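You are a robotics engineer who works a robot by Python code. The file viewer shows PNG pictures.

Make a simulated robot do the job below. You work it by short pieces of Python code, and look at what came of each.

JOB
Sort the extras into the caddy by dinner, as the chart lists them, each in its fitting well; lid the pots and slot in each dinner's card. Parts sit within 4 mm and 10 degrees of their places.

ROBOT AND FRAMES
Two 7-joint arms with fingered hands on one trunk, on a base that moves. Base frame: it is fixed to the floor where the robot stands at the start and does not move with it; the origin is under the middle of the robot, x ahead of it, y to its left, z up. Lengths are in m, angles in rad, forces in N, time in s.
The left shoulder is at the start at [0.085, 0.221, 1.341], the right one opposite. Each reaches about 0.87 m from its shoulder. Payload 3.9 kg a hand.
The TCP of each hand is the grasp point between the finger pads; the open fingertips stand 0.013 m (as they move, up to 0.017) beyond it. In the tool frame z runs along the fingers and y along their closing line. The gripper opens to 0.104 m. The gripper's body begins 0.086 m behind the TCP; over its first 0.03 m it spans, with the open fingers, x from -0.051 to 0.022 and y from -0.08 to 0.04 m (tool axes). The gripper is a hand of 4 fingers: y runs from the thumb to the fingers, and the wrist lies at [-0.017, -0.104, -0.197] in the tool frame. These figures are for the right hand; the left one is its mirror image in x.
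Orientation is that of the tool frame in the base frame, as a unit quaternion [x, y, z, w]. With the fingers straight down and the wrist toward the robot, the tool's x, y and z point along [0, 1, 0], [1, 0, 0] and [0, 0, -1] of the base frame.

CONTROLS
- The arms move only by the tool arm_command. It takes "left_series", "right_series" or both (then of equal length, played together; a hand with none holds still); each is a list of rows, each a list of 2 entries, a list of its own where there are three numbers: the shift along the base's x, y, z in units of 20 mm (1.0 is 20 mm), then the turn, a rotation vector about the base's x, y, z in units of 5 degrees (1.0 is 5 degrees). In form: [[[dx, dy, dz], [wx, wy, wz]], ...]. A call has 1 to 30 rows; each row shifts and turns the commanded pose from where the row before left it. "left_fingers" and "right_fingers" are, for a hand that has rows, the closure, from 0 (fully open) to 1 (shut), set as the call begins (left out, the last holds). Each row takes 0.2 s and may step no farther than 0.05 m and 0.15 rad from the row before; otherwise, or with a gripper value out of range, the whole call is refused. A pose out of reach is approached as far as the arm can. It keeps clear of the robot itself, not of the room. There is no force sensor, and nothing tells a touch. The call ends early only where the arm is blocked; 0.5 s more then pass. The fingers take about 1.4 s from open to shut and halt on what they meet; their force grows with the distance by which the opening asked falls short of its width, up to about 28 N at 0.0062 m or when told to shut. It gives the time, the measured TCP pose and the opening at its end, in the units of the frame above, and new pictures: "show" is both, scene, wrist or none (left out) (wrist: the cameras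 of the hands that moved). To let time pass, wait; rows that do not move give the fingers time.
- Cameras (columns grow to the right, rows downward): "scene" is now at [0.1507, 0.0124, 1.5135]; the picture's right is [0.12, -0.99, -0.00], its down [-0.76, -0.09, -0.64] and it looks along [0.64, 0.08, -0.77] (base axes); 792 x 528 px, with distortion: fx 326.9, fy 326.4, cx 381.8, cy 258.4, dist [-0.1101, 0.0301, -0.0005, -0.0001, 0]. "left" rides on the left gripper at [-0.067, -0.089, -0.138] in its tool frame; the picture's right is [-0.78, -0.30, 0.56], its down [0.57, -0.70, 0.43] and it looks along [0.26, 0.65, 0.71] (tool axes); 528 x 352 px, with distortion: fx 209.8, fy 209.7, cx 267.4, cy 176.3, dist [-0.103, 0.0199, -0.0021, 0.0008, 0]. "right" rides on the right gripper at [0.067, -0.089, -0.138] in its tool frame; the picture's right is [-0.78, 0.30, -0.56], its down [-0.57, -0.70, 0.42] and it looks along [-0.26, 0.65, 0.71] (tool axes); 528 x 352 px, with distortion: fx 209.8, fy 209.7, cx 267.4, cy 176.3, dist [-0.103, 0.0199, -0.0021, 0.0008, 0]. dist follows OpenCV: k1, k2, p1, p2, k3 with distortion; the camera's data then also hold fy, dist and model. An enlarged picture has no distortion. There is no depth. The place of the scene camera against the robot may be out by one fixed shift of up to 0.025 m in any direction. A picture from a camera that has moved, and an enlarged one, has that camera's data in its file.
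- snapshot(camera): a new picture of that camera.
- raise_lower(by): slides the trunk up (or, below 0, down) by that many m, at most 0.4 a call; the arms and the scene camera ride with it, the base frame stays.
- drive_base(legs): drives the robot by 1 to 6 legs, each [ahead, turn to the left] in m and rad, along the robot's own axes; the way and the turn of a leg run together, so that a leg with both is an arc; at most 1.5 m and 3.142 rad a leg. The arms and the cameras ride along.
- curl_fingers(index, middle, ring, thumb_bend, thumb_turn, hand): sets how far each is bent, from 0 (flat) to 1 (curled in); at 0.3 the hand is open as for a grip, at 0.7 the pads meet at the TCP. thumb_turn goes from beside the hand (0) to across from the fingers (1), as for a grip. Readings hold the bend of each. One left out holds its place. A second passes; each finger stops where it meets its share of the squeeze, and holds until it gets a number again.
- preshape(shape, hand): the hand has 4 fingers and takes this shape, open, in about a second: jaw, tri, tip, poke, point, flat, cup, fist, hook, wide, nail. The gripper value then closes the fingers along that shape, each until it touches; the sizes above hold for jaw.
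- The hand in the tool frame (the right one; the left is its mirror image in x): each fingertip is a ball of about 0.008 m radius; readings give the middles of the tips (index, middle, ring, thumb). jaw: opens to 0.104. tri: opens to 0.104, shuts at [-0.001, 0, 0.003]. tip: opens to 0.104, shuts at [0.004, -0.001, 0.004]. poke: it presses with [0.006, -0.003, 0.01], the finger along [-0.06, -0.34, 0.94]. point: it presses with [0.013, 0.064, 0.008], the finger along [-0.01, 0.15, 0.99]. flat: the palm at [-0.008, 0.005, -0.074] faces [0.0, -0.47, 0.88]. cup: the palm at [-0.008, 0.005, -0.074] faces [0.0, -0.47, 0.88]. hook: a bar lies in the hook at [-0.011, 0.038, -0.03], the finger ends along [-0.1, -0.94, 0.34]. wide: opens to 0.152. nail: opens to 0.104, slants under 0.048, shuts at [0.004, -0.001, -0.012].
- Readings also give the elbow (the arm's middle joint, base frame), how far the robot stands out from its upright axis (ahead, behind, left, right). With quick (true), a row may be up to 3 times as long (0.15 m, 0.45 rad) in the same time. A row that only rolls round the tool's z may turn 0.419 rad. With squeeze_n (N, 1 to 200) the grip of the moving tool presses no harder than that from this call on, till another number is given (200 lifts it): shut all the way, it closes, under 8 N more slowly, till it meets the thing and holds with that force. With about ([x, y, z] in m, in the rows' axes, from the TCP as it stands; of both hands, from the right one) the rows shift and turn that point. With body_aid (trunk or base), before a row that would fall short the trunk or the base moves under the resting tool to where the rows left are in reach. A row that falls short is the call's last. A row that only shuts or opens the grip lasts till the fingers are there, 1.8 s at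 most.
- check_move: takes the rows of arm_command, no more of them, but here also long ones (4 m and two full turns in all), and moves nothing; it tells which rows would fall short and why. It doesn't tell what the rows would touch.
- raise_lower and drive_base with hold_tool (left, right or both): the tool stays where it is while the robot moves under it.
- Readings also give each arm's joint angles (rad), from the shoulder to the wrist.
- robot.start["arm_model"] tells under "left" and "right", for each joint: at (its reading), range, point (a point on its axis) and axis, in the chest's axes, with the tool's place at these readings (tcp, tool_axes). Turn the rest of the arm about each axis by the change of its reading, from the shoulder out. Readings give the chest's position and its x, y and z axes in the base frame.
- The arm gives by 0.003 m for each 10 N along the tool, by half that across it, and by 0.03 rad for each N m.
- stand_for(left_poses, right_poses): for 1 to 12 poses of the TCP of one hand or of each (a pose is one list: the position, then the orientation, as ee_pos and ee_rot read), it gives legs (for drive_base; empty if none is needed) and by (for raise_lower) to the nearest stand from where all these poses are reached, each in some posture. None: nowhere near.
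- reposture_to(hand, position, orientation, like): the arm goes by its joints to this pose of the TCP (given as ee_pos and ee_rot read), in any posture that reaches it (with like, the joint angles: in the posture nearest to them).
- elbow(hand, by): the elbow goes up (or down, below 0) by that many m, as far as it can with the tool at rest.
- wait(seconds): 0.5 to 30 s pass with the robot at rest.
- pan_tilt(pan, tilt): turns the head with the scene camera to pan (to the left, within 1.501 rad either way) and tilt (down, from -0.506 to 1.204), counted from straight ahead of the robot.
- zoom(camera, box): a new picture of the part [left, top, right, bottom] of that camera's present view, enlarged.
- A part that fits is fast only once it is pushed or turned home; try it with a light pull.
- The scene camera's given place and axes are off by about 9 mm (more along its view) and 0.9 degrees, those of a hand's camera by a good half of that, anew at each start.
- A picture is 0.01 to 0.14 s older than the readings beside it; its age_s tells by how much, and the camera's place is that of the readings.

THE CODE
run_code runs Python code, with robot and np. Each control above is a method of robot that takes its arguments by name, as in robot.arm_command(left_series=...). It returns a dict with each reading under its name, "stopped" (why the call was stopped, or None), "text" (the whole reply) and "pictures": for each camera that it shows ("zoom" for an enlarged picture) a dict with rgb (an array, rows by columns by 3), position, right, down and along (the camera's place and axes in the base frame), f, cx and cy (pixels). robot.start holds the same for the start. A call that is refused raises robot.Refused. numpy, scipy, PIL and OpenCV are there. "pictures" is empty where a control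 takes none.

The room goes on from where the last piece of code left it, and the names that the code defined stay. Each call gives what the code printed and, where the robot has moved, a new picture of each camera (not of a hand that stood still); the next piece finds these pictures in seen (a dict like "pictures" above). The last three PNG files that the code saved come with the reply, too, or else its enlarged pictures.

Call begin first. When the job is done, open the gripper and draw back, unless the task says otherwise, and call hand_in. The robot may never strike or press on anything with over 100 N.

Request:
begin()

```text
The code runs in /workdir/runs/start0.
time_s: 0.0
left_ee_pos: [0.594, 0.1228, 1.2215]
left_ee_rot: [0.706, 0.708, 0.0, -0.001]
left_width: 0.1038
left_shape: jaw
left_bend: [0.3, 0.3, 0.3, 0.3, 0.98]
left_fingertips: [[-0.0119, 0.0589, 0.0036], [0.0111, 0.0607, 0.0041], [0.0352, 0.0599, 0.0003], [0.0004, -0.0599, -0.0001]]
left_joint angles: [0.845, 0.688, -0.522, 2.026, 0.649, -1.799, 0.918]
left_elbow: [0.3055, 0.3602, 1.2122]
right_ee_pos: [0.4559, -0.3414, 1.1503]
right_ee_rot: [0.707, 0.707, 0.001, 0.0]
right_width: 0.1036
right_shape: jaw
right_bend: [0.3, 0.3, 0.3, 0.3, 0.98]
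right_fingertips: [[0.0119, 0.0585, 0.0032], [-0.0111, 0.0605, 0.0037], [-0.0347, 0.0587, -0.0002], [0.0005, -0.0597, 0.0016]]
right_joint angles: [0.096, 2.56, -0.583, 2.471, 0.78, -0.161, 1.597]
right_elbow: [0.0815, -0.3957, 1.5706]
trunk travel left (down, up): [-0.787, 0.153]
robot x, y, heading: [-0.0019, -0.0043, -0.003]
stands out: [0.671, 0.235, 0.436, 0.47]
chest position: [-0.0014, 0.0003, 1.3346]
chest axes: [[1.0, 0.0, -0.0002], [0.0, 1.0, 0.0001], [0.0002, -0.0001, 1.0]]
head pan, tilt: [0.124, 0.874]
at 0 s; pictures: scene, right, left
```

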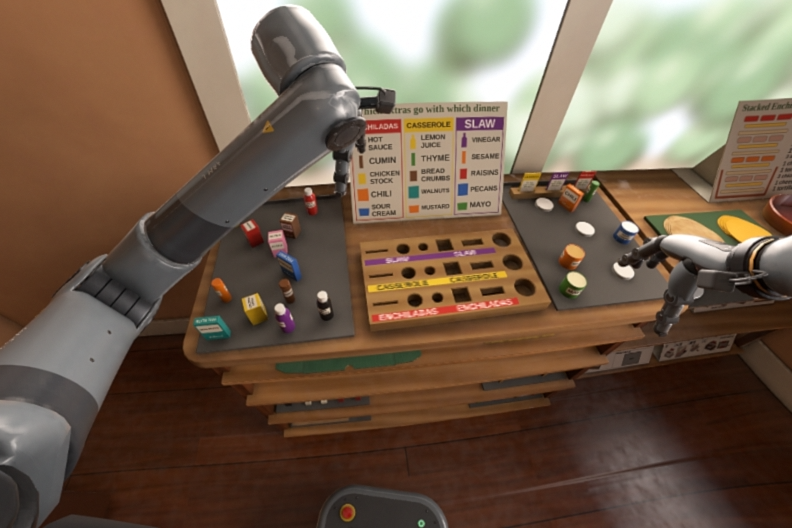

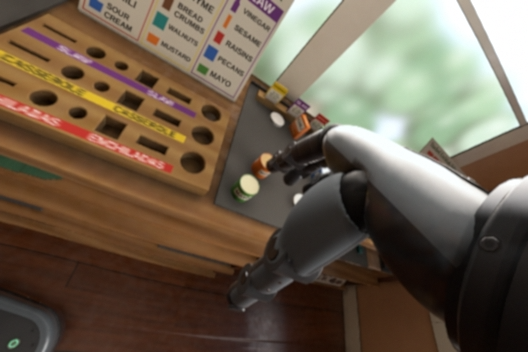

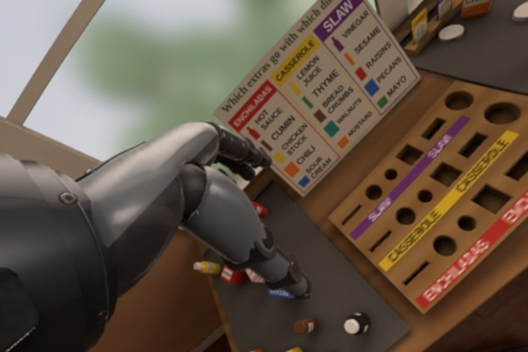

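```python
import numpy as np, json
from PIL import Image
print(robot.start.keys())
print(robot.start['text'] if 'text' in robot.start else '')
print({k:(v if k!='rgb' else v.shape) for k,v in robot.start['pictures']['scene'].items()})
print(robot.start['arm_model'])
def Z(cam,box,name):
    r=robot.zoom(camera=cam,box=box)
    p=r['pictures']['zoom']
    Image.fromarray(p['rgb']).save(name+'.png')
    return p
z1=Z('scene',[340,90,520,230],'z1')
z2=Z('scene',[180,175,370,355],'z2')
z3=Z('scene',[495,160,685,320],'z3')
print({k:(v if k!='rgb' else v.shape) for k,v in z1.items()})
```

```text
dict_keys(['stopped', 'text', 'time_s', 'left_ee_pos', 'left_ee_rot', 'left_width', 'left_shape', 'left_bend', 'left_fingertips', 'left_joint angles', 'left_elbow', 'right_ee_pos', 'right_ee_rot', 'right_width', 'right_shape', 'right_bend', 'right_fingertips', 'right_joint angles', 'right_elbow', 'trunk travel left (down, up)', 'robot x, y, heading', 'stands out', 'chest position', 'chest axes', 'head pan, tilt', 'pictures', 'arm_model'])
time_s: 0.0
left_ee_pos: [0.594, 0.1228, 1.2215]
left_ee_rot: [0.706, 0.708, 0.0, -0.001]
left_width: 0.1038
left_shape: jaw
left_bend: [0.3, 0.3, 0.3, 0.3, 0.98]
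left_fingertips: [[-0.0119, 0.0589, 0.0036], [0.0111, 0.0607, 0.0041], [0.0352, 0.0599, 0.0003], [0.0004, -0.0599, -0.0001]]
left_joint angles: [0.845, 0.688, -0.522, 2.026, 0.649, -1.799, 0.918]
left_elbow: [0.3055, 0.3602, 1.2122]
right_ee_pos: [0.4559, -0.3414, 1.1503]
right_ee_rot: [0.707, 0.707, 0.001, 0.0]
right_width: 0.1036
right_shape: jaw
right_bend: [0.3, 0.3, 0.3, 0.3, 0.98]
right_fingertips: [[0.0119, 0.0585, 0.0032], [-0.0111, 0.0605, 0.0037], [-0.0347, 0.0587, -0.0002], [0.0005, -0.0597, 0.0016]]
right_joint angles: [0.096, 2.56, -0.583, 2.471, 0.78, -0.161, 1.597]
right_elbow: [0.0815, -0.3957, 1.5706]
trunk travel left (down, up): [-0.787, 0.153]
robot x, y, heading: [-0.0019, -0.0043, -0.003]
stands out: [0.671, 0.235, 0.436, 0.47]
chest position: [-0.0014, 0.0003, 1.3346]
chest axes: [[1.0, 0.0, -0.0002], [0.0, 1.0, 0.0001], [0.0002, -0.0001, 1.0]]
head pan, tilt: [0.124, 0.874]
{'position': array([0.1507, 0.0124, 1.5135]), 'right': array([ 1.229e-01, -9.924e-01, -1.000e-04]), 'down': array([-0.7611, -0.0942, -0.6417]), 'along': array([ 0.6369,  0.0789, -0.7669]), 'f': 326.9, 'cx': 381.8, 'cy': 258.4, 'fy': 326.4, 'dist': array([-1.101e-01,  3.010e-02, -5.000e-04, -1.000e-04,  0.000e+00]), 'model': 'radial', 'age_s': 0.044, 'rgb': (528, 792, 3)}
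{'left': {'at': [0.84509, 0.68731, -0.52116, 2.02703, 0.64839, -1.79874, 0.91787], 'range': [[-1.15192, 2.96706], [-0.40143, 2.56563], [-2.56563, 2.56563], [0.03491, 2.51327], [-2.86234, 2.86234], [-2.00713, 2.00713], [-3.00197, 3.00197]], 'point': [[0.0698, 0.1536, 0.0001], [0.0852, 0.2211, 0.0067], [0.1452, 0.2681, -0.0346], [0.3068, 0.3602, -0.1199], [0.3716, 0.2825, -0.0693], [0.4889, 0.1408, 0.0844], [0.5219, 0.1408, 0.0405]], 'axis': [[0.0, -0.9554, -0.2955], [0.6635, -0.221, 0.7148], [-0.6928, -0.5423, 0.4753], [-0.0853, -0.5929, -0.8007], [-0.3377, 0.7733, -0.5366], [-0.6341, -0.6083, -0.4775], [-0.6013, -0.0004, 0.799]], 'slides': [False, False, False, False, False, False, False], 'tcp': [0.5932, 0.124, -0.1122], 'tool_axes': [[-0.001, 1.0, -0.0002], [1.0, 0.001, -0.0007], [-0.0007, -0.0002, -1.0]]}, 'right': {'at': [0.09669, 2.56005, -0.58224, 2.47104, 0.77964, -0.16092, 1.5975], 'range': [[-1.15192, 2.96706], [-0.40143, 2.56563], [-2.56563, 2.56563], [0.03491, 2.51327], [-2.86234, 2.86234], [-2.00713, 2.00713], [-3.00197, 3.00197]], 'point': [[0.0698, -0.1535, 0.0001], [0.0718, -0.2229, 0.0002], [0.0664, -0.2707, 0.0724], [0.08, -0.395, 0.2344], [0.1636, -0.3978, 0.1583], [0.3495, -0.3589, 0.012], [0.3826, -0.3589, -0.032]], 'axis': [[0.0, -0.9553, 0.2956], [-0.9953, -0.0285, -0.0923], [-0.0615, -0.5502, 0.8328], [0.485, 0.7127, 0.5067], [0.5903, 0.1607, -0.7911], [0.7985, 0.0269, 0.6013], [0.6015, 0.0005, -0.7988]], 'slides': [False, False, False, False, False, False, False], 'tcp': [0.4539, -0.342, -0.1846], 'tool_axes': [[-0.0005, 1.0, 0.0003], [1.0, 0.0005, -0.0003], [-0.0003, 0.0003, -1.0]]}}
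{'position': array([0.1507, 0.0124, 1.5135]), 'right': array([ 1.229e-01, -9.924e-01, -1.000e-04]), 'down': array([-0.7611, -0.0942, -0.6417]), 'along': array([ 0.6369,  0.0789, -0.7669]), 'f': 1154.6, 'cx': 216.0, 'cy': 624.3, 'age_s': 0.044, 'rgb': (524, 792, 3)}
at 0 s; pictures: z1.png, z2.png, z3.png
```

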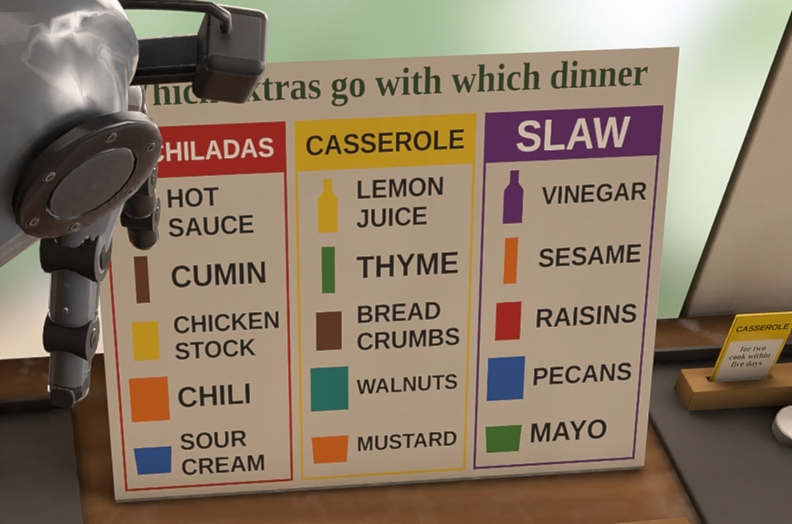

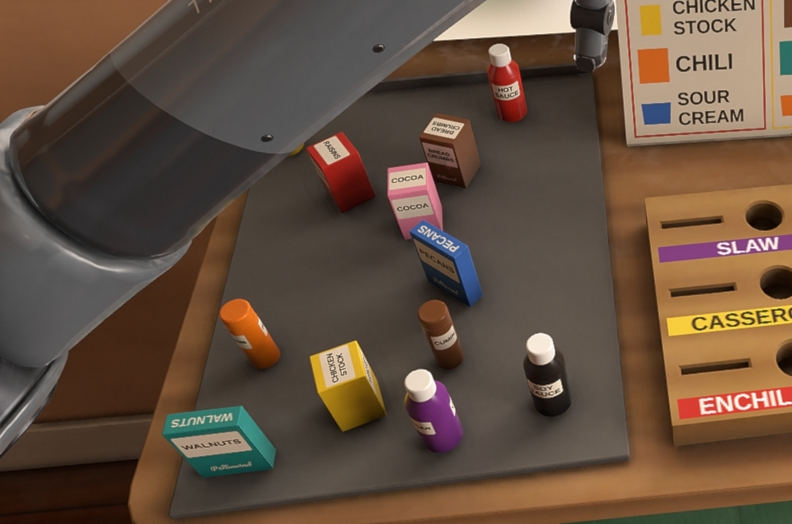

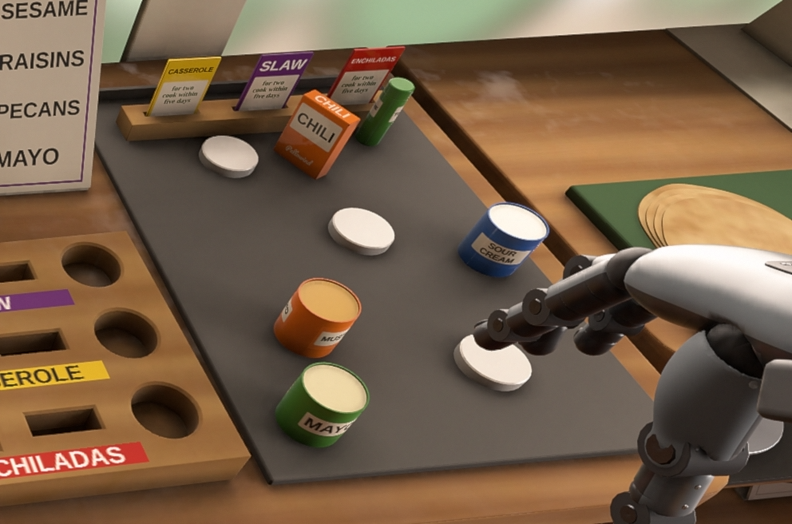

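```python
import time
z4=Z('scene',[350,215,560,345],'z4')
z5=Z('left',[320,80,528,330],'z5')
z6=Z('scene',[170,280,660,450],'z6')
```

```text
at 0 s; pictures: z4.png, z5.png, z6.png
```

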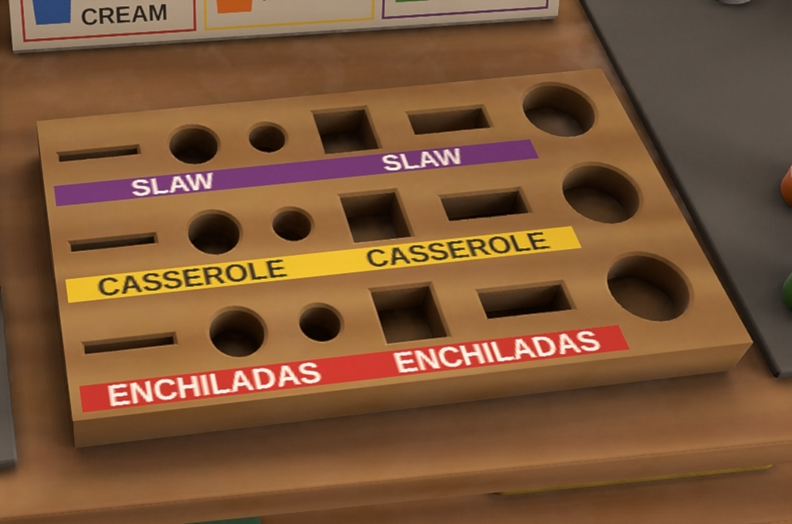

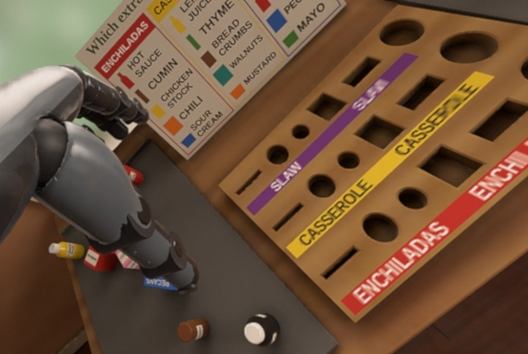

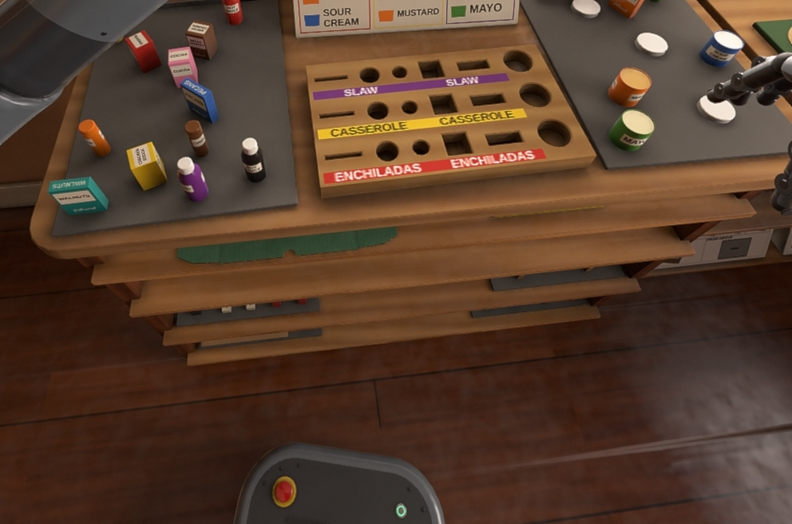

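```python
src='''
import numpy as np, cv2, pickle, os
from PIL import Image
from scipy.spatial.transform import Rotation as Rot
from scipy.optimize import least_squares
np.set_printoptions(precision=4,suppress=True,linewidth=160)
def camR(p):
    R=np.array([p['right'],p['down'],p['along']],float).T
    U,S,Vt=np.linalg.svd(R); return U@Vt
def Kd(p):
    K=np.array([[p['f'],0,p['cx']],[0,p.get('fy',p['f']),p['cy']],[0,0,1.]])
    d=np.array(p['dist'],float) if 'dist' in p else np.zeros(5)
    return K,d
def norm_pts(p,uv):
    K,d=Kd(p); uv=np.array(uv,float).reshape(-1,1,2)
    return cv2.undistortPointsIter(uv,K,d,None,None,(cv2.TERM_CRITERIA_COUNT|cv2.TERM_CRITERIA_EPS,50,1e-10)).reshape(-1,2)
def ray(p,uv):
    n=norm_pts(p,uv)[0]; d=camR(p)@np.array([n[0],n[1],1.]); return np.array(p['position'],float),d/np.linalg.norm(d)
def onz(p,uv,z):
    o,d=ray(p,uv); return o+d*(z-o[2])/d[2]
def proj(p,X):
    X=np.array(X,float).reshape(-1,3); K,d=Kd(p)
    Xc=(X-np.array(p['position']))@camR(p)
    return cv2.projectPoints(Xc,np.zeros(3),np.zeros(3),K,d)[0].reshape(-1,2)
def tri(obs):
    A=np.zeros((3,3));b=np.zeros(3);rs=[]
    for p,uv in obs:
        o,d=ray(p,uv);M=np.eye(3)-np.outer(d,d);A+=M;b+=M@o;rs.append((o,M))
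    X=np.linalg.solve(A,b)
    return X,[round(float(np.linalg.norm(M@(X-o)))*1000,1) for o,M in rs]
'''
open('h1.py','w').write(src); exec(src)
S0=robot.start['pictures']
print(tri([(z4,(38,121)),(z5,(219,186))]))
print(tri([(z4,(73,421)),(z5,(357,321))]))
print(tri([(z4,(559,110)),(z5,(402,34)),(S0['right'],(211,112))]))
print(tri([(z4,(601,193)),(z5,(469,47)),(S0['right'],(202,135))]))
print(tri([(z4,(237,331)),(z5,(379,227)),(S0['right'],(43,98))]))
print(tri([(z4,(649,287)),(S0['right'],(193,162))]))
print(tri([(z2,(540,343)),(z5,(255,333))]))
print(tri([(z2,(435,312)),(z5,(187,331))]))
```

```text
(array([0.6988, 0.132 , 0.9081]), [3.2, 3.2])
(array([0.4704, 0.0725, 0.9137]), [4.3, 4.3])
(array([ 0.7341, -0.2161,  0.938 ]), [7.5, 5.9, 2.3])
(array([ 0.6654, -0.2353,  0.9366]), [7.7, 8.3, 1.9])
(array([ 0.5349, -0.0116,  0.933 ]), [5.7, 7.9, 4.2])
(array([ 0.5983, -0.2534,  0.9274]), [4.2, 4.2])
(array([0.4961, 0.1733, 0.9656]), [2.5, 2.5])
(array([0.5253, 0.2663, 0.9473]), [1.7, 1.7])
at 0 s; pictures: none, as the robot has not moved
```

```python
sc=S0['scene']
for n,uv in dict(matL_fl=(196,354),matL_fr=(355,335),matL_br=(339,196),matR_fl=(556,310),matR_fr=(668,297),matR_bl=(503,188),tabl=(195,366),tabm=(420,345),tabr=(650,320),chartL=(353,222),chartR=(502,215),walnut=(215,337),hot=(312,212),holderL=(513,198),thyme=(588,200),sour=(622,240)).items():
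    print(n,onz(sc,uv,0.90))
print('base front',onz(sc,(385,487),0.3),onz(sc,(385,487),0.25))
r=robot.pan_tilt(pan=0.8,tilt=0.6); Image.fromarray(r['pictures']['scene']['rgb']).save('a.png')
r=robot.pan_tilt(pan=-0.6,tilt=0.6); Image.fromarray(r['pictures']['scene']['rgb']).save('b.png')
r=robot.pan_tilt(pan=0.0,tilt=1.2); Image.fromarray(r['pictures']['scene']['rgb']).save('c.png')
print(r['text'])
```

```text
matL_fl [0.3612 0.4197 0.9   ]
matL_fr [0.4491 0.105  0.9   ]
matL_br [0.8819 0.2295 0.9   ]
matR_fl [ 0.5588 -0.3279  0.9   ]
matR_fr [ 0.6242 -0.6184  0.9   ]
matR_bl [ 0.9848 -0.258   0.9   ]
tabl [0.3369 0.41   0.9   ]
tabm [ 0.4431 -0.029   0.9   ]
tabr [ 0.5543 -0.5455  0.9   ]
chartL [0.7782 0.1687 0.9   ]
chartR [ 0.8593 -0.2396  0.9   ]
walnut [0.4035 0.3961 0.9   ]
hot [0.8045 0.2903 0.9   ]
holderL [ 0.9403 -0.2823  0.9   ]
thyme [ 0.9668 -0.5179  0.9   ]
sour [ 0.8053 -0.5667  0.9   ]
base front [0.2247 0.0114 0.3   ] [0.2278 0.0114 0.25  ]
time_s: 4.8
left_ee_pos: [0.594, 0.1227, 1.2215]
left_ee_rot: [0.706, 0.708, 0.0, -0.001]
left_width: 0.1038
left_shape: jaw
left_bend: [0.3, 0.3, 0.3, 0.3, 0.98]
left_fingertips: [[-0.0119, 0.0589, 0.0036], [0.0111, 0.0607, 0.0041], [0.0352, 0.0599, 0.0003], [0.0004, -0.0599, -0.0001]]
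left_joint angles: [0.845, 0.688, -0.522, 2.026, 0.649, -1.799, 0.918]
left_elbow: [0.3055, 0.3602, 1.2122]
right_ee_pos: [0.4559, -0.3414, 1.1503]
right_ee_rot: [0.707, 0.707, 0.001, 0.0]
right_width: 0.1036
right_shape: jaw
right_bend: [0.3, 0.3, 0.3, 0.3, 0.98]
right_fingertips: [[0.0119, 0.0585, 0.0032], [-0.0111, 0.0605, 0.0037], [-0.0347, 0.0587, -0.0002], [0.0005, -0.0597, 0.0016]]
right_joint angles: [0.096, 2.56, -0.583, 2.471, 0.78, -0.161, 1.597]
right_elbow: [0.0815, -0.3957, 1.5706]
trunk travel left (down, up): [-0.787, 0.153]
robot x, y, heading: [-0.0019, -0.0043, -0.003]
stands out: [0.671, 0.235, 0.436, 0.47]
chest position: [-0.0014, 0.0003, 1.3346]
chest axes: [[1.0, 0.0, -0.0002], [0.0, 1.0, 0.0001], [0.0002, -0.0001, 1.0]]
head pan, tilt: [0.002, 1.199]
at 5 s; pictures: scene, a.png, b.png, c.png
```

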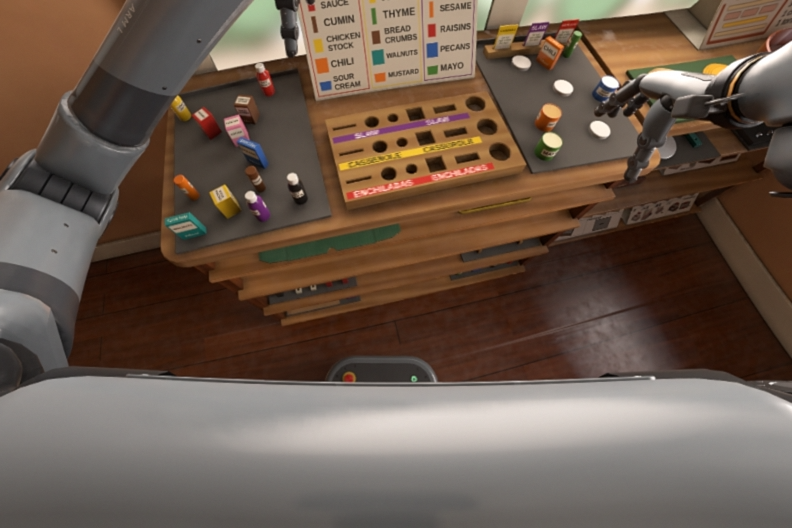

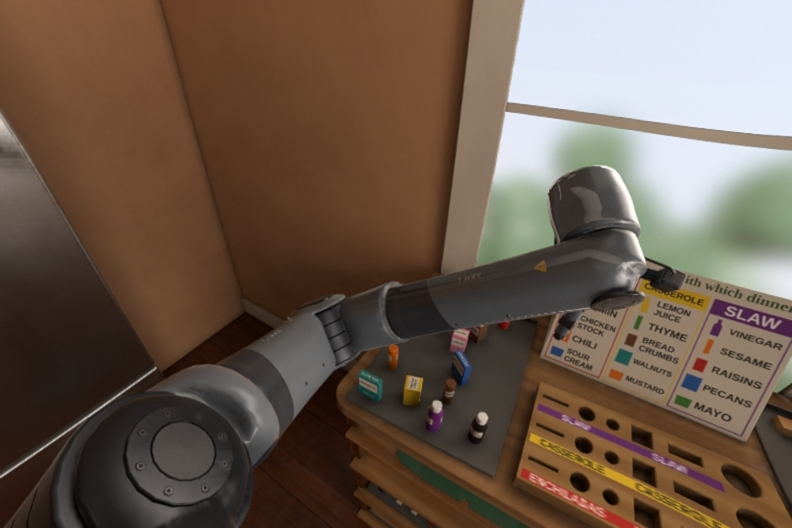

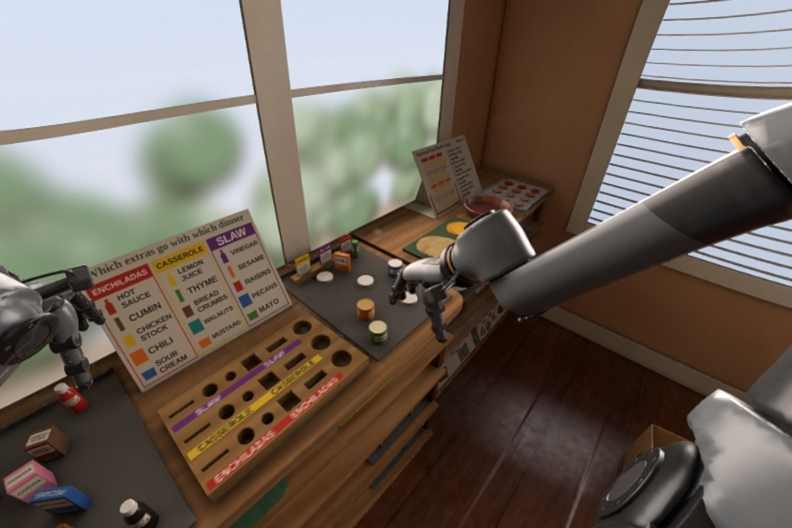

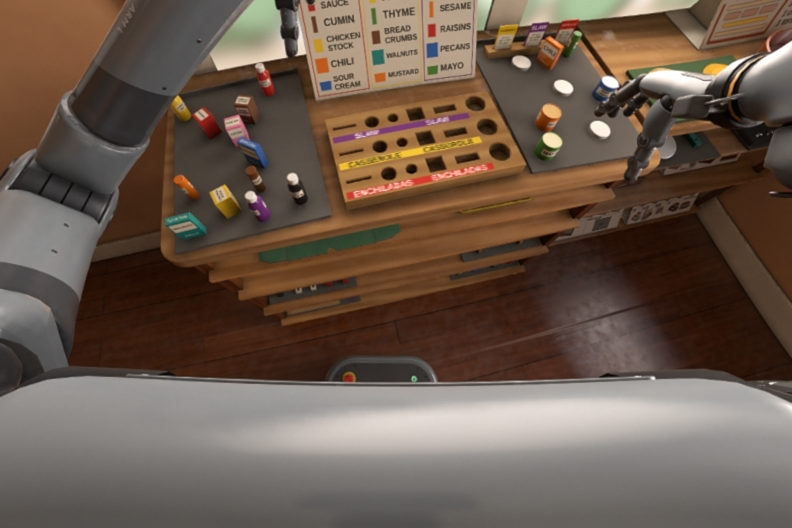

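```python
r=robot.pan_tilt(pan=-1.3,tilt=0.8); pr=r['pictures']['scene']; Image.fromarray(pr['rgb']).save('a.png')
r=robot.pan_tilt(pan=1.3,tilt=0.8); pl=r['pictures']['scene']; Image.fromarray(pl['rgb']).save('b.png')
r=robot.pan_tilt(pan=0.0,tilt=0.9)
print(pr['position'],pl['position'],r['pictures']['scene']['position'])
```

```text
[ 0.0787 -0.1033  1.5215] [0.0788 0.1032 1.5215] [0.1492 0.0001 1.5109]
at 11 s; pictures: scene, a.png, b.png
```

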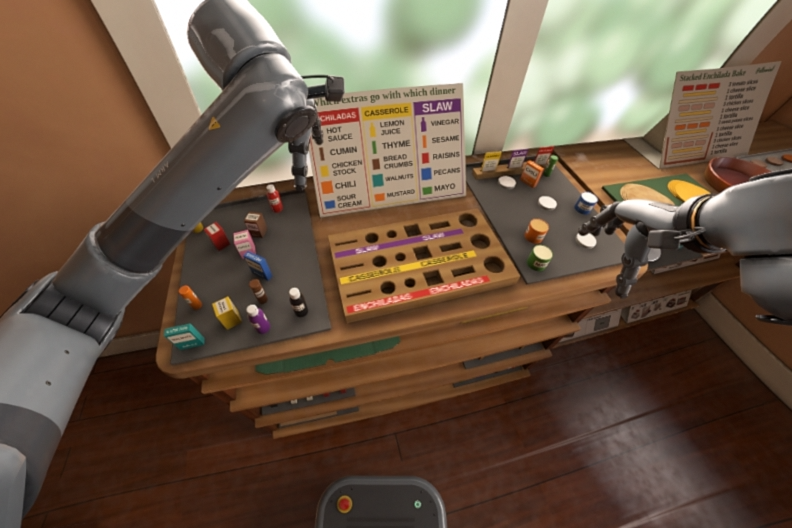

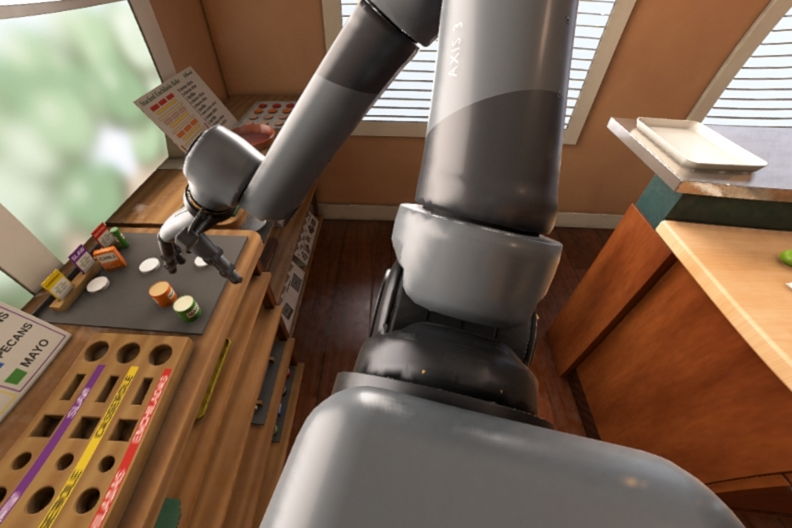

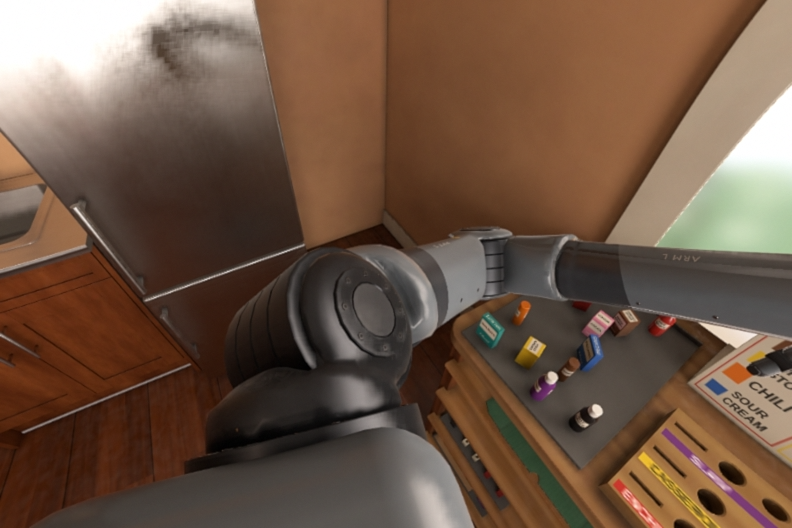

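```python
for uv,z in [((657,222),0.9),((792,402),0.9),((548,345),0),((565,372),0),((597,438),0),((609,119),1.05),((675,190),1.05),((609,119),1.0)]:
    print(uv,onz(pr,uv,z))
print(tri([(pr,(97,352)),(z4,(559,110))]))
```

```text
(657, 222) [-0.5754 -1.0825  0.9   ]
(792, 402) [-0.6555 -0.5179  0.9   ]
(548, 345) [-0.55   -1.1472  0.    ]
(565, 372) [-0.6275 -1.0077  0.    ]
(597, 438) [-0.7454 -0.7111 -0.    ]
(609, 119) [-0.4501 -1.5122  1.05  ]
(675, 190) [-0.5232 -1.0247  1.05  ]
(609, 119) [-0.5062 -1.6617  1.    ]
(array([ 0.8122, -0.2474,  0.8557]), [4.9, 4.9])
at 11 s; pictures: none, as the robot has not moved
```

```python
src2='''
ST={'r':robot.start}
def upd(r):
    if 'left_ee_pos' in r: ST['r']=r
    if r.get('stopped'): print('STOPPED:',r['stopped'])
    return r
def pose(h):
    r=ST['r']; return np.array(r[h+'_ee_pos'],float),Rot.from_quat(r[h+'_ee_rot'])
R0=Rot.from_matrix(np.array([[0,1,0],[1,0,0],[0,0,-1.]]))
def down(yaw_deg,pitch=0,roll=0):
    # yaw: heading of tool y (thumb->fingers). pitch>0: fingers tip forward (away from wrist); roll about heading axis
    return Rot.from_euler('z',yaw_deg,degrees=True)*Rot.from_euler('x',roll,degrees=True)*Rot.from_euler('y',-pitch,degrees=True)*R0
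def rows_for(dp,dR,step=0.03,astep=0.12,nmin=1):
    rv=dR.as_rotvec()
    n=int(max(nmin,np.ceil(np.linalg.norm(dp)/step-1e-9),np.ceil(np.linalg.norm(rv)/astep-1e-9),1))
    return [[list(map(float,dp/n/0.02)),list(map(float,rv/n/np.radians(5)))] for _ in range(n)]
ZR=[[0,0,0],[0,0,0]]
def play(h,rows,fingers=None,show=None,**kw):
    r=None
    for i in range(0,len(rows),30):
        a={h+'_series':rows[i:i+30]}; a.update(kw)
        if fingers is not None: a[h+'_fingers']=float(fingers)
        if show and i+30>=len(rows): a['show']=show
        r=upd(robot.arm_command(**a))
        if r.get('stopped'): break
    return r
def info(h):
    r=ST['r'];p,R=pose(h);M=R.as_matrix()
    print(h,'t',r['time_s'],'pos',p,'yaw %.1f'%np.degrees(np.arctan2(M[1,1],M[0,1])),'z',M[:,2],'w',r[h+'_width'],'q',r[h+'_joint angles'],'elb',r[h+'_elbow'])
def mv(h,p=None,R=None,step=0.03,astep=0.12,fingers=None,check=False,**kw):
    p0,Rc=pose(h)
    p=p0 if p is None else np.array(p,float); R=Rc if R is None else R
    rows=rows_for(p-p0,R*Rc.inv(),step,astep)
    if check:
        return robot.check_move(**{h+'_series':rows[:30]})['text']
    return play(h,rows,fingers,**kw)
def rel(h,d,step=0.01,fingers=None,**kw):
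    return play(h,rows_for(np.array(d,float),Rot.identity(),step),fingers,**kw)
def save(p,name):
    Image.fromarray(p['rgb'] if isinstance(p,dict) else p).save(name+'.png')
'''
open('h2.py','w').write(src2); exec(src2)
upd(r)
print(mv('left',[0.45,0.3,1.18],down(0),check=True))
r=mv('left',[0.45,0.3,1.18],down(0)); info('left'); print(r['text'])
```

```text
every row is in reach
left fingertips at the last pose, as now bent (base frame): [[0.508, 0.289, 1.178], [0.509, 0.312, 1.177], [0.509, 0.336, 1.18], [0.389, 0.301, 1.179]]
left t 14.2 pos [0.449  0.2997 1.1806] yaw 0.0 z [ 0.0028  0.     -1.    ] w 0.1038 q [0.155, 0.525, 0.15, 2.51, 0.555, -1.962, 0.393] elb [0.1466, 0.3684, 1.0952]
time_s: 14.2
left_ee_pos: [0.449, 0.2997, 1.1806]
left_ee_rot: [0.707, 0.707, 0.001, 0.001]
left_width: 0.1038
left_shape: jaw
left_bend: [0.3, 0.3, 0.3, 0.3, 0.98]
left_fingertips: [[-0.0119, 0.0589, 0.0036], [0.0111, 0.0607, 0.0041], [0.0352, 0.0599, 0.0003], [0.0004, -0.0599, -0.0001]]
left_joint angles: [0.155, 0.525, 0.15, 2.51, 0.555, -1.962, 0.393]
left_elbow: [0.1466, 0.3684, 1.0952]
right_ee_pos: [0.4558, -0.3413, 1.1503]
right_ee_rot: [0.707, 0.707, 0.001, 0.0]
right_width: 0.1036
right_shape: jaw
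right_bend: [0.3, 0.3, 0.3, 0.3, 0.98]
right_fingertips: [[0.0119, 0.0585, 0.0032], [-0.0111, 0.0605, 0.0037], [-0.0347, 0.0587, -0.0002], [0.0005, -0.0597, 0.0016]]
right_joint angles: [0.096, 2.564, -0.581, 2.47, 0.782, -0.157, 1.597]
right_elbow: [0.0799, -0.3985, 1.5673]
left joints allow a turn about the tool's z of: [4.014, -0.175]
trunk travel left (down, up): [-0.787, 0.153]
robot x, y, heading: [-0.0019, -0.0043, -0.003]
stands out: [0.532, 0.235, 0.442, 0.469]
chest position: [0.0004, 0.0005, 1.3339]
chest axes: [[1.0, 0.0, 0.0], [0.0, 1.0, -0.0001], [0.0, 0.0001, 1.0]]
head pan, tilt: [0.002, 0.901]
at 14 s; pictures: scene, left
```

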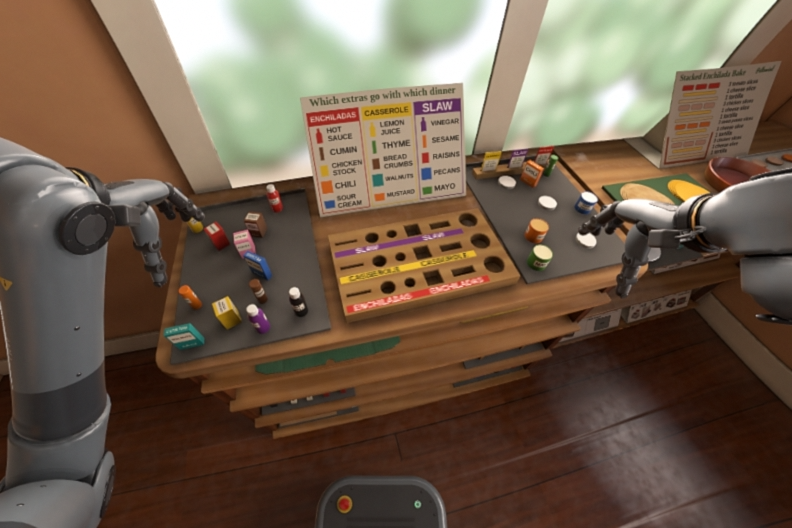

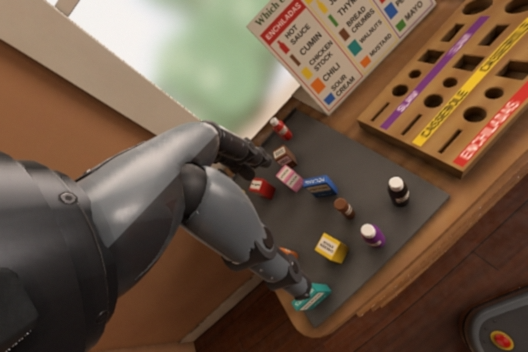

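```python
r=upd(robot.elbow(hand='left',by=0.2)); info('left')
r=upd(robot.drive_base(legs=[[0,-1.1],[0.205,0],[0,1.325]])); print(r['text'])
```

```text
left t 14.6 pos [0.4492 0.2994 1.1805] yaw 0.0 z [ 0.0028  0.     -1.    ] w 0.1038 q [0.155, 0.525, 0.15, 2.51, 0.555, -1.96, 0.393] elb [0.1467, 0.3732, 1.0935]
time_s: 22.7
left_ee_pos: [0.4655, 0.2094, 1.1802]
left_ee_rot: [0.625, 0.781, 0.0, 0.001]
left_width: 0.1038
left_shape: jaw
left_bend: [0.3, 0.3, 0.3, 0.3, 0.98]
left_fingertips: [[-0.0119, 0.0589, 0.0036], [0.0111, 0.0607, 0.0041], [0.0352, 0.0599, 0.0003], [0.0004, -0.0599, -0.0001]]
left_joint angles: [0.157, 0.51, 0.148, 2.508, 0.541, -1.967, 0.38]
left_elbow: [0.1532, 0.2069, 1.0931]
right_ee_pos: [0.6103, -0.4154, 1.1501]
right_ee_rot: [0.624, 0.781, 0.001, 0.0]
right_width: 0.1038
right_shape: jaw
right_bend: [0.3, 0.3, 0.3, 0.3, 0.98]
right_fingertips: [[0.0119, 0.0585, 0.0032], [-0.0111, 0.0605, 0.0037], [-0.0348, 0.06, 0.0001], [0.0005, -0.0597, 0.0016]]
right_joint angles: [0.094, 2.557, -0.581, 2.47, 0.78, -0.164, 1.595]
right_elbow: [0.258, -0.5508, 1.5673]
trunk travel left (down, up): [-0.787, 0.153]
robot x, y, heading: [0.0901, -0.1818, 0.216]
stands out: [0.532, 0.241, 0.438, 0.47]
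chest position: [0.0919, -0.1825, 1.3349]
chest axes: [[0.9756, 0.2193, -0.0001], [-0.2193, 0.9756, -0.0002], [0.0001, 0.0002, 1.0]]
head pan, tilt: [0.002, 0.901]
at 23 s; pictures: scene, right, left
```

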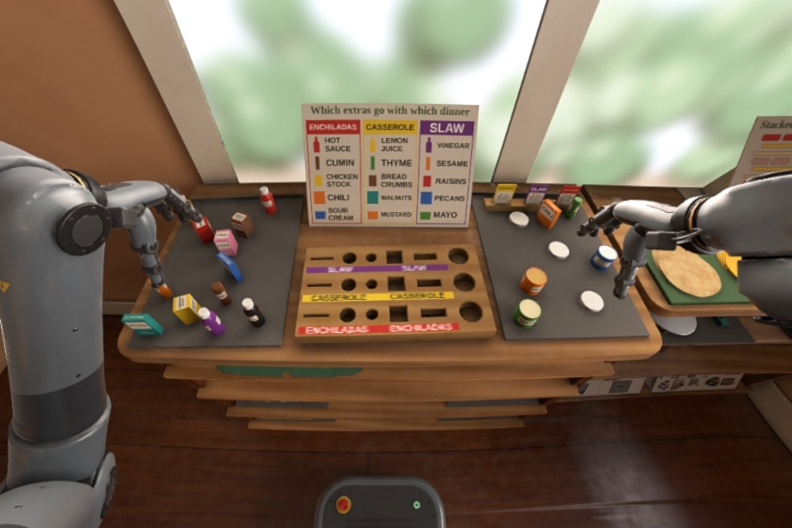

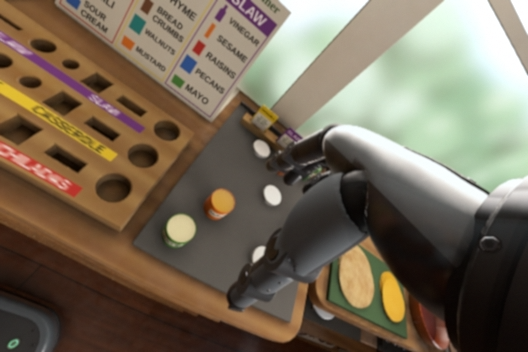

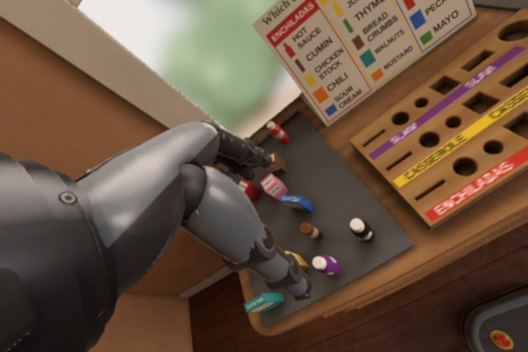

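```python
src3='''
AM=robot.start['arm_model']
def fk_all(h,q):
    m=AM[h]; R=np.eye(3); t=np.zeros(3); pts=[]; axs=[]
    for i in range(7):
        a=np.array(m['axis'][i]); a/=np.linalg.norm(a); c=np.array(m['point'][i])
        pts.append(R@c+t); axs.append(R@a)
        Ri=Rot.from_rotvec(a*(q[i]-m['at'][i])).as_matrix()
        t=R@(c-Ri@c)+t; R=R@Ri
    TA=np.array(m['tool_axes']).T; U,S,Vt=np.linalg.svd(TA); TA=U@Vt
    return R@np.array(m['tcp'])+t,R@TA,np.array(pts),np.array(axs)
def chest(r=None):
    r=r or ST['r']; return np.array(r['chest position']),np.array(r['chest axes']).T
def fk(h,q,r=None):
    p,R,pts,axs=fk_all(h,q); c,C=chest(r); return C@p+c,C@R,pts@C.T+c
def mosaic(cam,n=3,box=None,fs=None):
    W,H=(792,528) if cam=='scene' else (528,352)
    if box is None: box=[0,0,W,H]
    tiles=[]; l,t,rr,b=box; nx=int(np.ceil((rr-l)/(W/n)-1e-6)); ny=int(np.ceil((b-t)/(H/n)-1e-6))
    w=(rr-l)/nx; hh=(b-t)/ny; mx=w*0.04+1; my=hh*0.04+1
    for j in range(ny):
        for i in range(nx):
            bx=[max(0,l+i*w-mx),max(0,t+j*hh-my),min(W,l+(i+1)*w+mx),min(H,t+(j+1)*hh+my)]
            tiles.append(robot.zoom(camera=cam,box=[int(round(v)) for v in bx])['pictures']['zoom'])
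    f=fs or float(np.median([p['f'] for p in tiles]))
    xs=[];ys=[]
    for p in tiles:
        h_,w_=p['rgb'].shape[:2]; xs+=[(0-p['cx'])/p['f'],(w_-1-p['cx'])/p['f']]; ys+=[(0-p['cy'])/p['f'],(h_-1-p['cy'])/p['f']]
    cx=-min(xs)*f; cy=-min(ys)*f; OW=int((max(xs)-min(xs))*f); OH=int((max(ys)-min(ys))*f)
    acc=np.zeros((OH,OW,3),np.float32); ws=np.zeros((OH,OW),np.float32)
    for p in tiles:
        s=f/p['f']; M=np.array([[s,0,cx-s*p['cx']],[0,s,cy-s*p['cy']]])
        h_,w_=p['rgb'].shape[:2]; yy,xx=np.mgrid[:h_,:w_]; wt=np.minimum(np.minimum(xx,w_-1-xx),np.minimum(yy,h_-1-yy)).astype(np.float32)
        wt=cv2.warpAffine(wt,M,(OW,OH)); acc+=cv2.warpAffine(p['rgb'].astype(np.float32),M,(OW,OH),flags=cv2.INTER_CUBIC,borderMode=cv2.BORDER_REPLICATE)*wt[...,None]; ws+=wt
    o={k:tiles[0][k] for k in ('position','right','down','along')}
    o.update(f=f,cx=cx,cy=cy,rgb=np.clip(acc/np.maximum(ws,1e-6)[...,None],0,255).astype(np.uint8),cam=cam,rd={k:v for k,v in ST['r'].items() if k not in('pictures','text','arm_model')})
    return o
'''
open('h3.py','w').write(src3); exec(src3)
for h in('left','right'):
    p,R,pts=fk(h,ST['r'][h+'_joint angles']); print(h,p,pose(h)[0],np.degrees((Rot.from_matrix(R)*pose(h)[1].inv()).as_rotvec()))
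t0=time.time()
m0=mosaic('scene',3,[110,90,670,370]); print(time.time()-t0,m0['rgb'].shape,m0['f']); save(m0,'a')
```

```text
left [0.4641 0.2083 1.1806] [0.4655 0.2094 1.1802] [-0.0516  0.1179 -0.0655]
right [ 0.6098 -0.4171  1.1494] [ 0.6103 -0.4154  1.1501] [-0.1761  0.1478 -0.0634]
17.648364305496216 (1008, 2060, 3) 1018.15
at 23 s; pictures: none, as the robot has not moved
```

View /workdir/runs/start0/a.png

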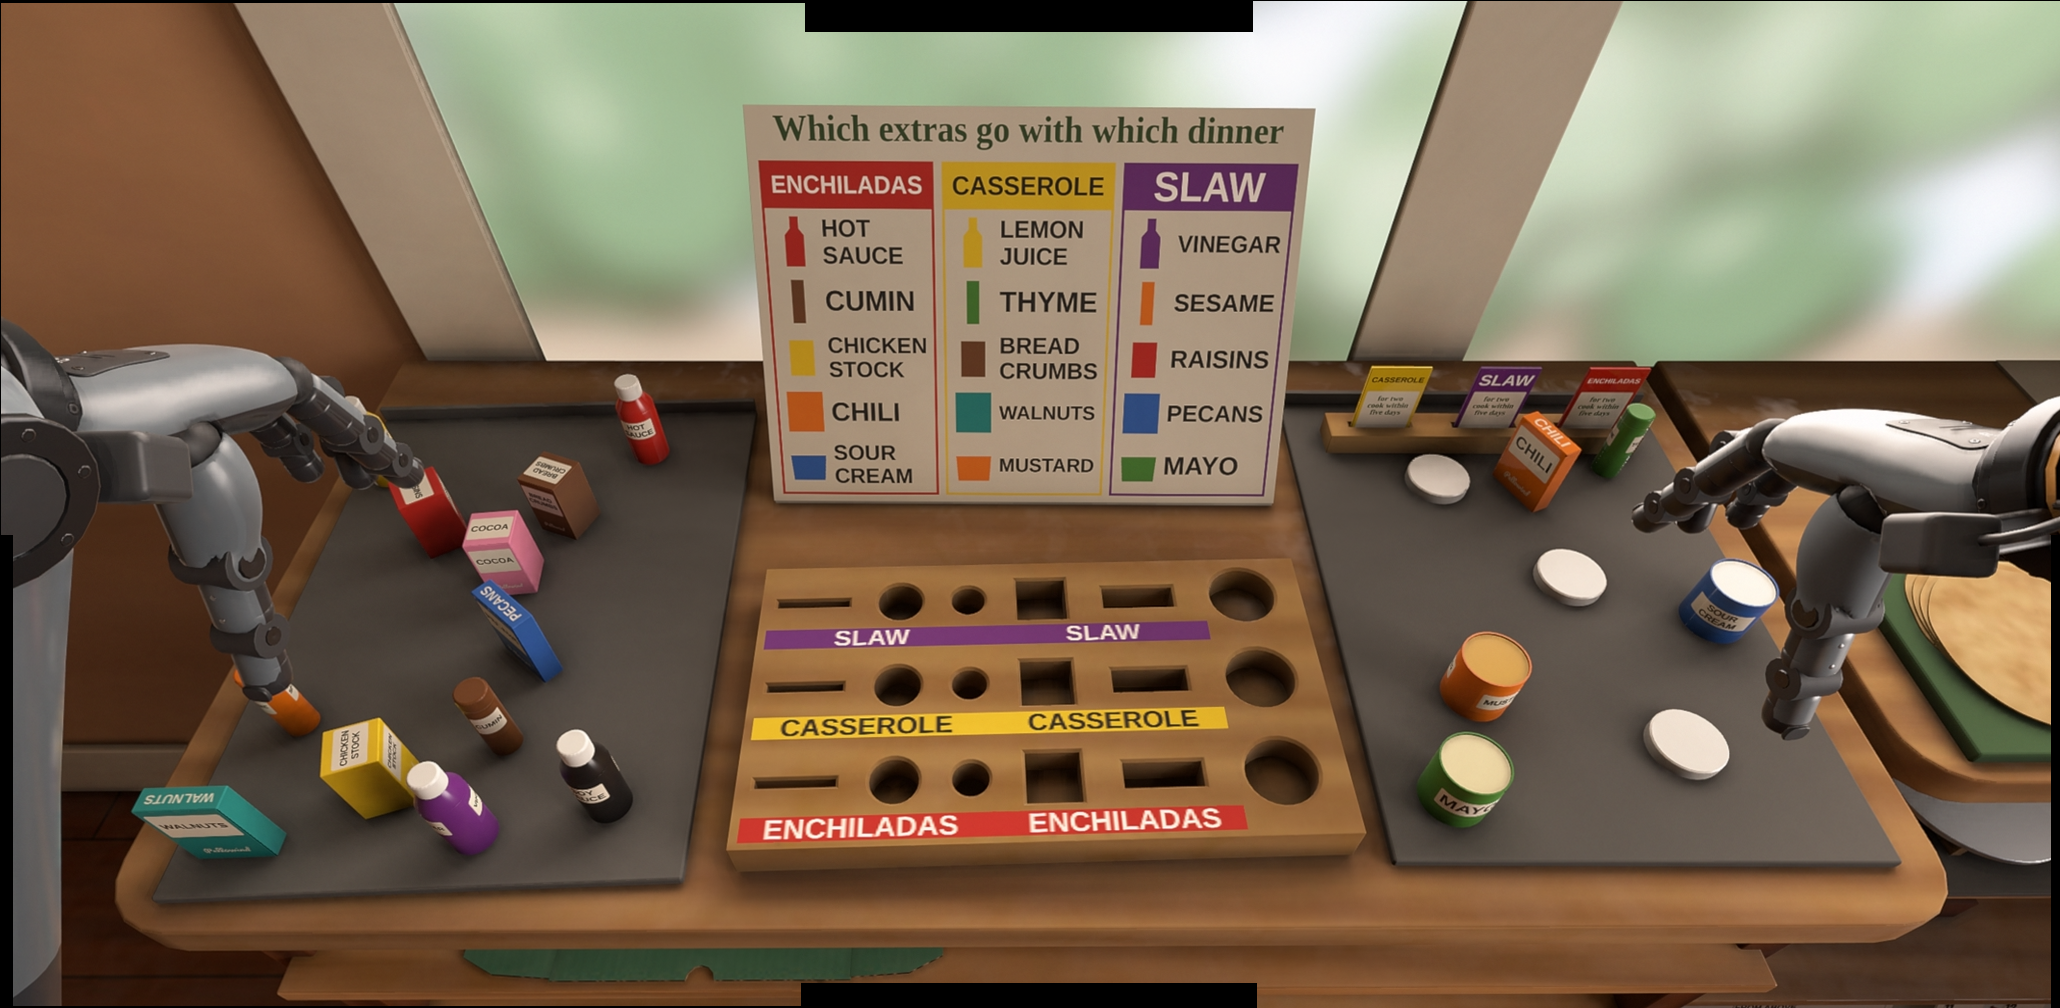

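```python
a=onz(m0,(727,848),0.925);b=onz(m0,(1365,833),0.925);c=onz(m0,(767,570),0.925);d=onz(m0,(1291,559),0.925)
print(a,b,c,d,np.degrees(np.arctan2(*(a-b)[[1,0]]))-90,np.degrees(np.arctan2(*(c+d-a-b)[[1,0]])))
src4='''
WR=Rot.from_euler('z',14.0,degrees=True); WM=WR.as_matrix(); WO=np.array([0.09,-0.182,0.])
def toW(p): return (np.array(p,float)-WO)@WM
def toB(p): return np.array(p,float)@WM.T+WO
def pose(h,r=None):
    r=r or ST['r']; return toW(r[h+'_ee_pos']),WR.inv()*Rot.from_quat(r[h+'_ee_rot'])
def cw(p):
    if p.get('W'): return p
    o=dict(p); o['position']=toW(p['position'])
    for k in('right','down','along'): o[k]=np.array(p[k])@WM
    o['W']=True; return o
def rows_for(dp,dR,step=0.03,astep=0.12,nmin=1):
    rv=WM@dR.as_rotvec(); dp=WM@np.array(dp,float)
    n=int(max(nmin,np.ceil(np.linalg.norm(dp)/step-1e-9),np.ceil(np.linalg.norm(rv)/astep-1e-9),1))
    return [[list(map(float,dp/n/0.02)),list(map(float,rv/n/np.radians(5)))] for _ in range(n)]
def fkW(h,q,dz=0):
    p,R,pts=fk(h,q); return toW(p)+[0,0,dz],WM.T@R,toW(pts)+[0,0,dz]
def ik(h,p,R,seed,dz=0,iters=60,center=0.15):
    rg=np.array(AM[h]['range']); mid=rg.mean(1); half=(rg[:,1]-rg[:,0])/2
    c,C=chest(); pc=C.T@(toB(np.array(p)-[0,0,dz])-c); Rc=C.T@WM@R.as_matrix(); q=np.array(seed,float)
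    for it in range(iters):
        pp,RR,pts,axs=fk_all(h,q); e=np.r_[pc-pp,0.3*Rot.from_matrix(Rc@RR.T).as_rotvec()]
        J=np.vstack([np.cross(axs,pp-pts).T,0.3*axs.T]); Ji=J.T@np.linalg.inv(J@J.T+1e-4*np.eye(6))
        x=(q-mid)/half; g=-center*np.sign(x)*np.abs(x)**5*(it<iters-10)
        dq=Ji@e+(np.eye(7)-Ji@J)@g*3; dq*=min(1,0.4/max(1e-9,np.abs(dq).max()))
        q=np.clip(q+dq,rg[:,0],rg[:,1])
    return q,np.linalg.norm(e),np.minimum(q-rg[:,0],rg[:,1]-q).min()
'''
open('h4.py','w').write(src4); exec(src4)
m0w=cw(m0)
rough=dict(hot=((652,447),.895),bread=((572,510),.895),cocoa=((517,574),.895),raisins=((440,532),.895),lemon=((388,475),.895),pecans=((532,655),.895),cumin=((503,738),.895),soy=((608,800),.895),vinegar=((472,830),.895),chicken=((380,790),.895),sesame=((302,718),.895),walnuts=((240,848),.895),
 mayo=((1455,797),.895),mustard=((1475,692),.895),sour=((1715,615),.895),chili=((1522,492),.895),thyme=((1607,467),.895),lid1=((1438,476),.905),lid2=((1570,574),.905),lid3=((1686,741),.905),cardC=((1383,427),.915),cardS=((1485,427),.915),cardE=((1590,427),.915),
 slotE=((795,782),.925),slotS=((815,603),.925),potE=((1282,770),.925),potS=((1242,594),.925),flatE=((1163,774),.925),flatS=((1137,596),.925),chartBL=((775,503),.895),chartBR=((1273,506),.895))
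RP={k:onz(m0w,*v) for k,v in rough.items()}
for k in RP: print(k,RP[k])
info('left');info('right')
t0=time.time()
seed=[0.5,1.2,-0.3,1.8,0.6,-1.0,1.0]
for dz in (0,-0.1):
  for k in ['hot','lemon','walnuts','vinegar','slotE','flatE','flatS']:
    s=''
    for yaw in range(-120,91,15):
        q,e,mg=ik('left',[RP[k][0],RP[k][1],0.96],down(yaw),seed,dz)
        s+=' %4.2f'%mg if e<0.002 else '   - '
    print(dz,k.ljust(8),s)
print(time.time()-t0)
```

```text
[0.4652 0.0757 0.925 ] [ 0.5624 -0.3079  0.925 ] [0.6824 0.1325 0.925 ] [ 0.7807 -0.252   0.925 ] 14.210001579122164 14.50951688906134
hot [0.8204 0.2885 0.895 ]
bread [0.7454 0.3404 0.895 ]
cocoa [0.6765 0.3671 0.895 ]
raisins [0.7229 0.4423 0.895 ]
lemon [0.7903 0.5079 0.895 ]
pecans [0.5974 0.3346 0.895 ]
cumin [0.5264 0.336  0.895 ]
soy [0.4767 0.2523 0.895 ]
vinegar [0.4568 0.3367 0.895 ]
chicken [0.4875 0.4074 0.895 ]
sesame [0.5459 0.4829 0.895 ]
walnuts [0.4473 0.4832 0.895 ]
mayo [ 0.4667 -0.3151  0.895 ]
mustard [ 0.5498 -0.3545  0.895 ]
sour [ 0.6157 -0.5598  0.895 ]
chili [ 0.7492 -0.4568  0.895 ]
thyme [ 0.7775 -0.5403  0.895 ]
lid1 [ 0.7597 -0.385   0.905 ]
lid2 [ 0.6504 -0.4566  0.905 ]
lid3 [ 0.5004 -0.4811  0.905 ]
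cardC [ 0.8103 -0.3484  0.915 ]
cardS [ 0.8084 -0.4367  0.915 ]
cardE [ 0.8065 -0.5275  0.915 ]
slotE [0.4712 0.1221 0.925 ]
slotS [0.6183 0.1228 0.925 ]
potE [ 0.4731 -0.1933  0.925 ]
potS [ 0.62  -0.192  0.925]
flatE [ 0.4718 -0.1157  0.925 ]
flatS [ 0.6198 -0.1142  0.925 ]
chartBL [0.7499 0.1726 0.895 ]
chartBR [ 0.7375 -0.2434  0.895 ]
left t 22.7 pos [0.459  0.2889 1.1802] yaw -1.3 z [ 0.0012 -0.0016 -1.    ] w 0.1038 q [0.157, 0.51, 0.148, 2.508, 0.541, -1.967, 0.38] elb [0.1532, 0.2069, 1.0931]
right t 22.7 pos [ 0.4484 -0.3523  1.1501] yaw -1.2 z [ 0.0016  0.0012 -1.    ] w 0.1038 q [0.094, 2.557, -0.581, 2.47, 0.78, -0.164, 1.595] elb [0.258, -0.5508, 1.5673]
0 hot         -    -    -    -    -    -    -    -    -    -    -    -    -    -    - 
0 lemon       -    -    -    -    -    -    -    -    -    -    -    -    -    -    - 
0 walnuts   0.35 0.42 0.51 0.61 0.73 0.79 0.68 0.58 0.51 0.48 0.46 0.46 0.47 0.48 0.34
0 vinegar   0.53 0.61 0.72 0.62 0.52 0.42 0.35 0.32 0.29 0.27 0.27 0.31 0.29 0.22 0.22
0 slotE     0.71 0.61 0.50 0.41 0.34 0.29 0.28 0.28 0.30 0.36 0.37 0.32 0.21 0.10 0.00
0 flatE     0.80 0.87 0.76 0.69 0.65 0.64 0.65 0.60 0.42 0.26 0.17 0.07   -    -    - 
0 flatS       -  0.40 0.61 0.71 0.75 0.75 0.72 0.68 0.61 0.53 0.44 0.32 0.05   -    - 
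-0.1 hot         -    -    -    -    -    -    -  0.33 0.64 0.67 0.57 0.32   -    -    - 
-0.1 lemon       -    -    -    -    -    -    -    -    -    -    -    -    -    -    - 
-0.1 walnuts   0.27 0.34 0.42 0.53 0.63 0.67 0.55 0.45 0.37 0.32 0.29 0.29 0.29 0.30 0.33
-0.1 vinegar   0.44 0.52 0.60 0.51 0.40 0.30 0.21 0.15 0.11 0.08 0.07 0.07 0.09 0.12 0.19
-0.1 slotE     0.58 0.48 0.37 0.27 0.18 0.12 0.09 0.07 0.08 0.09 0.10 0.15 0.22 0.03   - 
-0.1 flatE     0.76 0.73 0.61 0.53 0.48 0.45 0.45 0.47 0.48 0.43 0.42 0.32 0.19 0.10 0.00
-0.1 flatS       -  0.63 0.74 0.83 0.87 0.87 0.86 0.79 0.66 0.54 0.46 0.39 0.32   -    - 
9.006851196289062
at 23 s; pictures: none, as the robot has not moved
```

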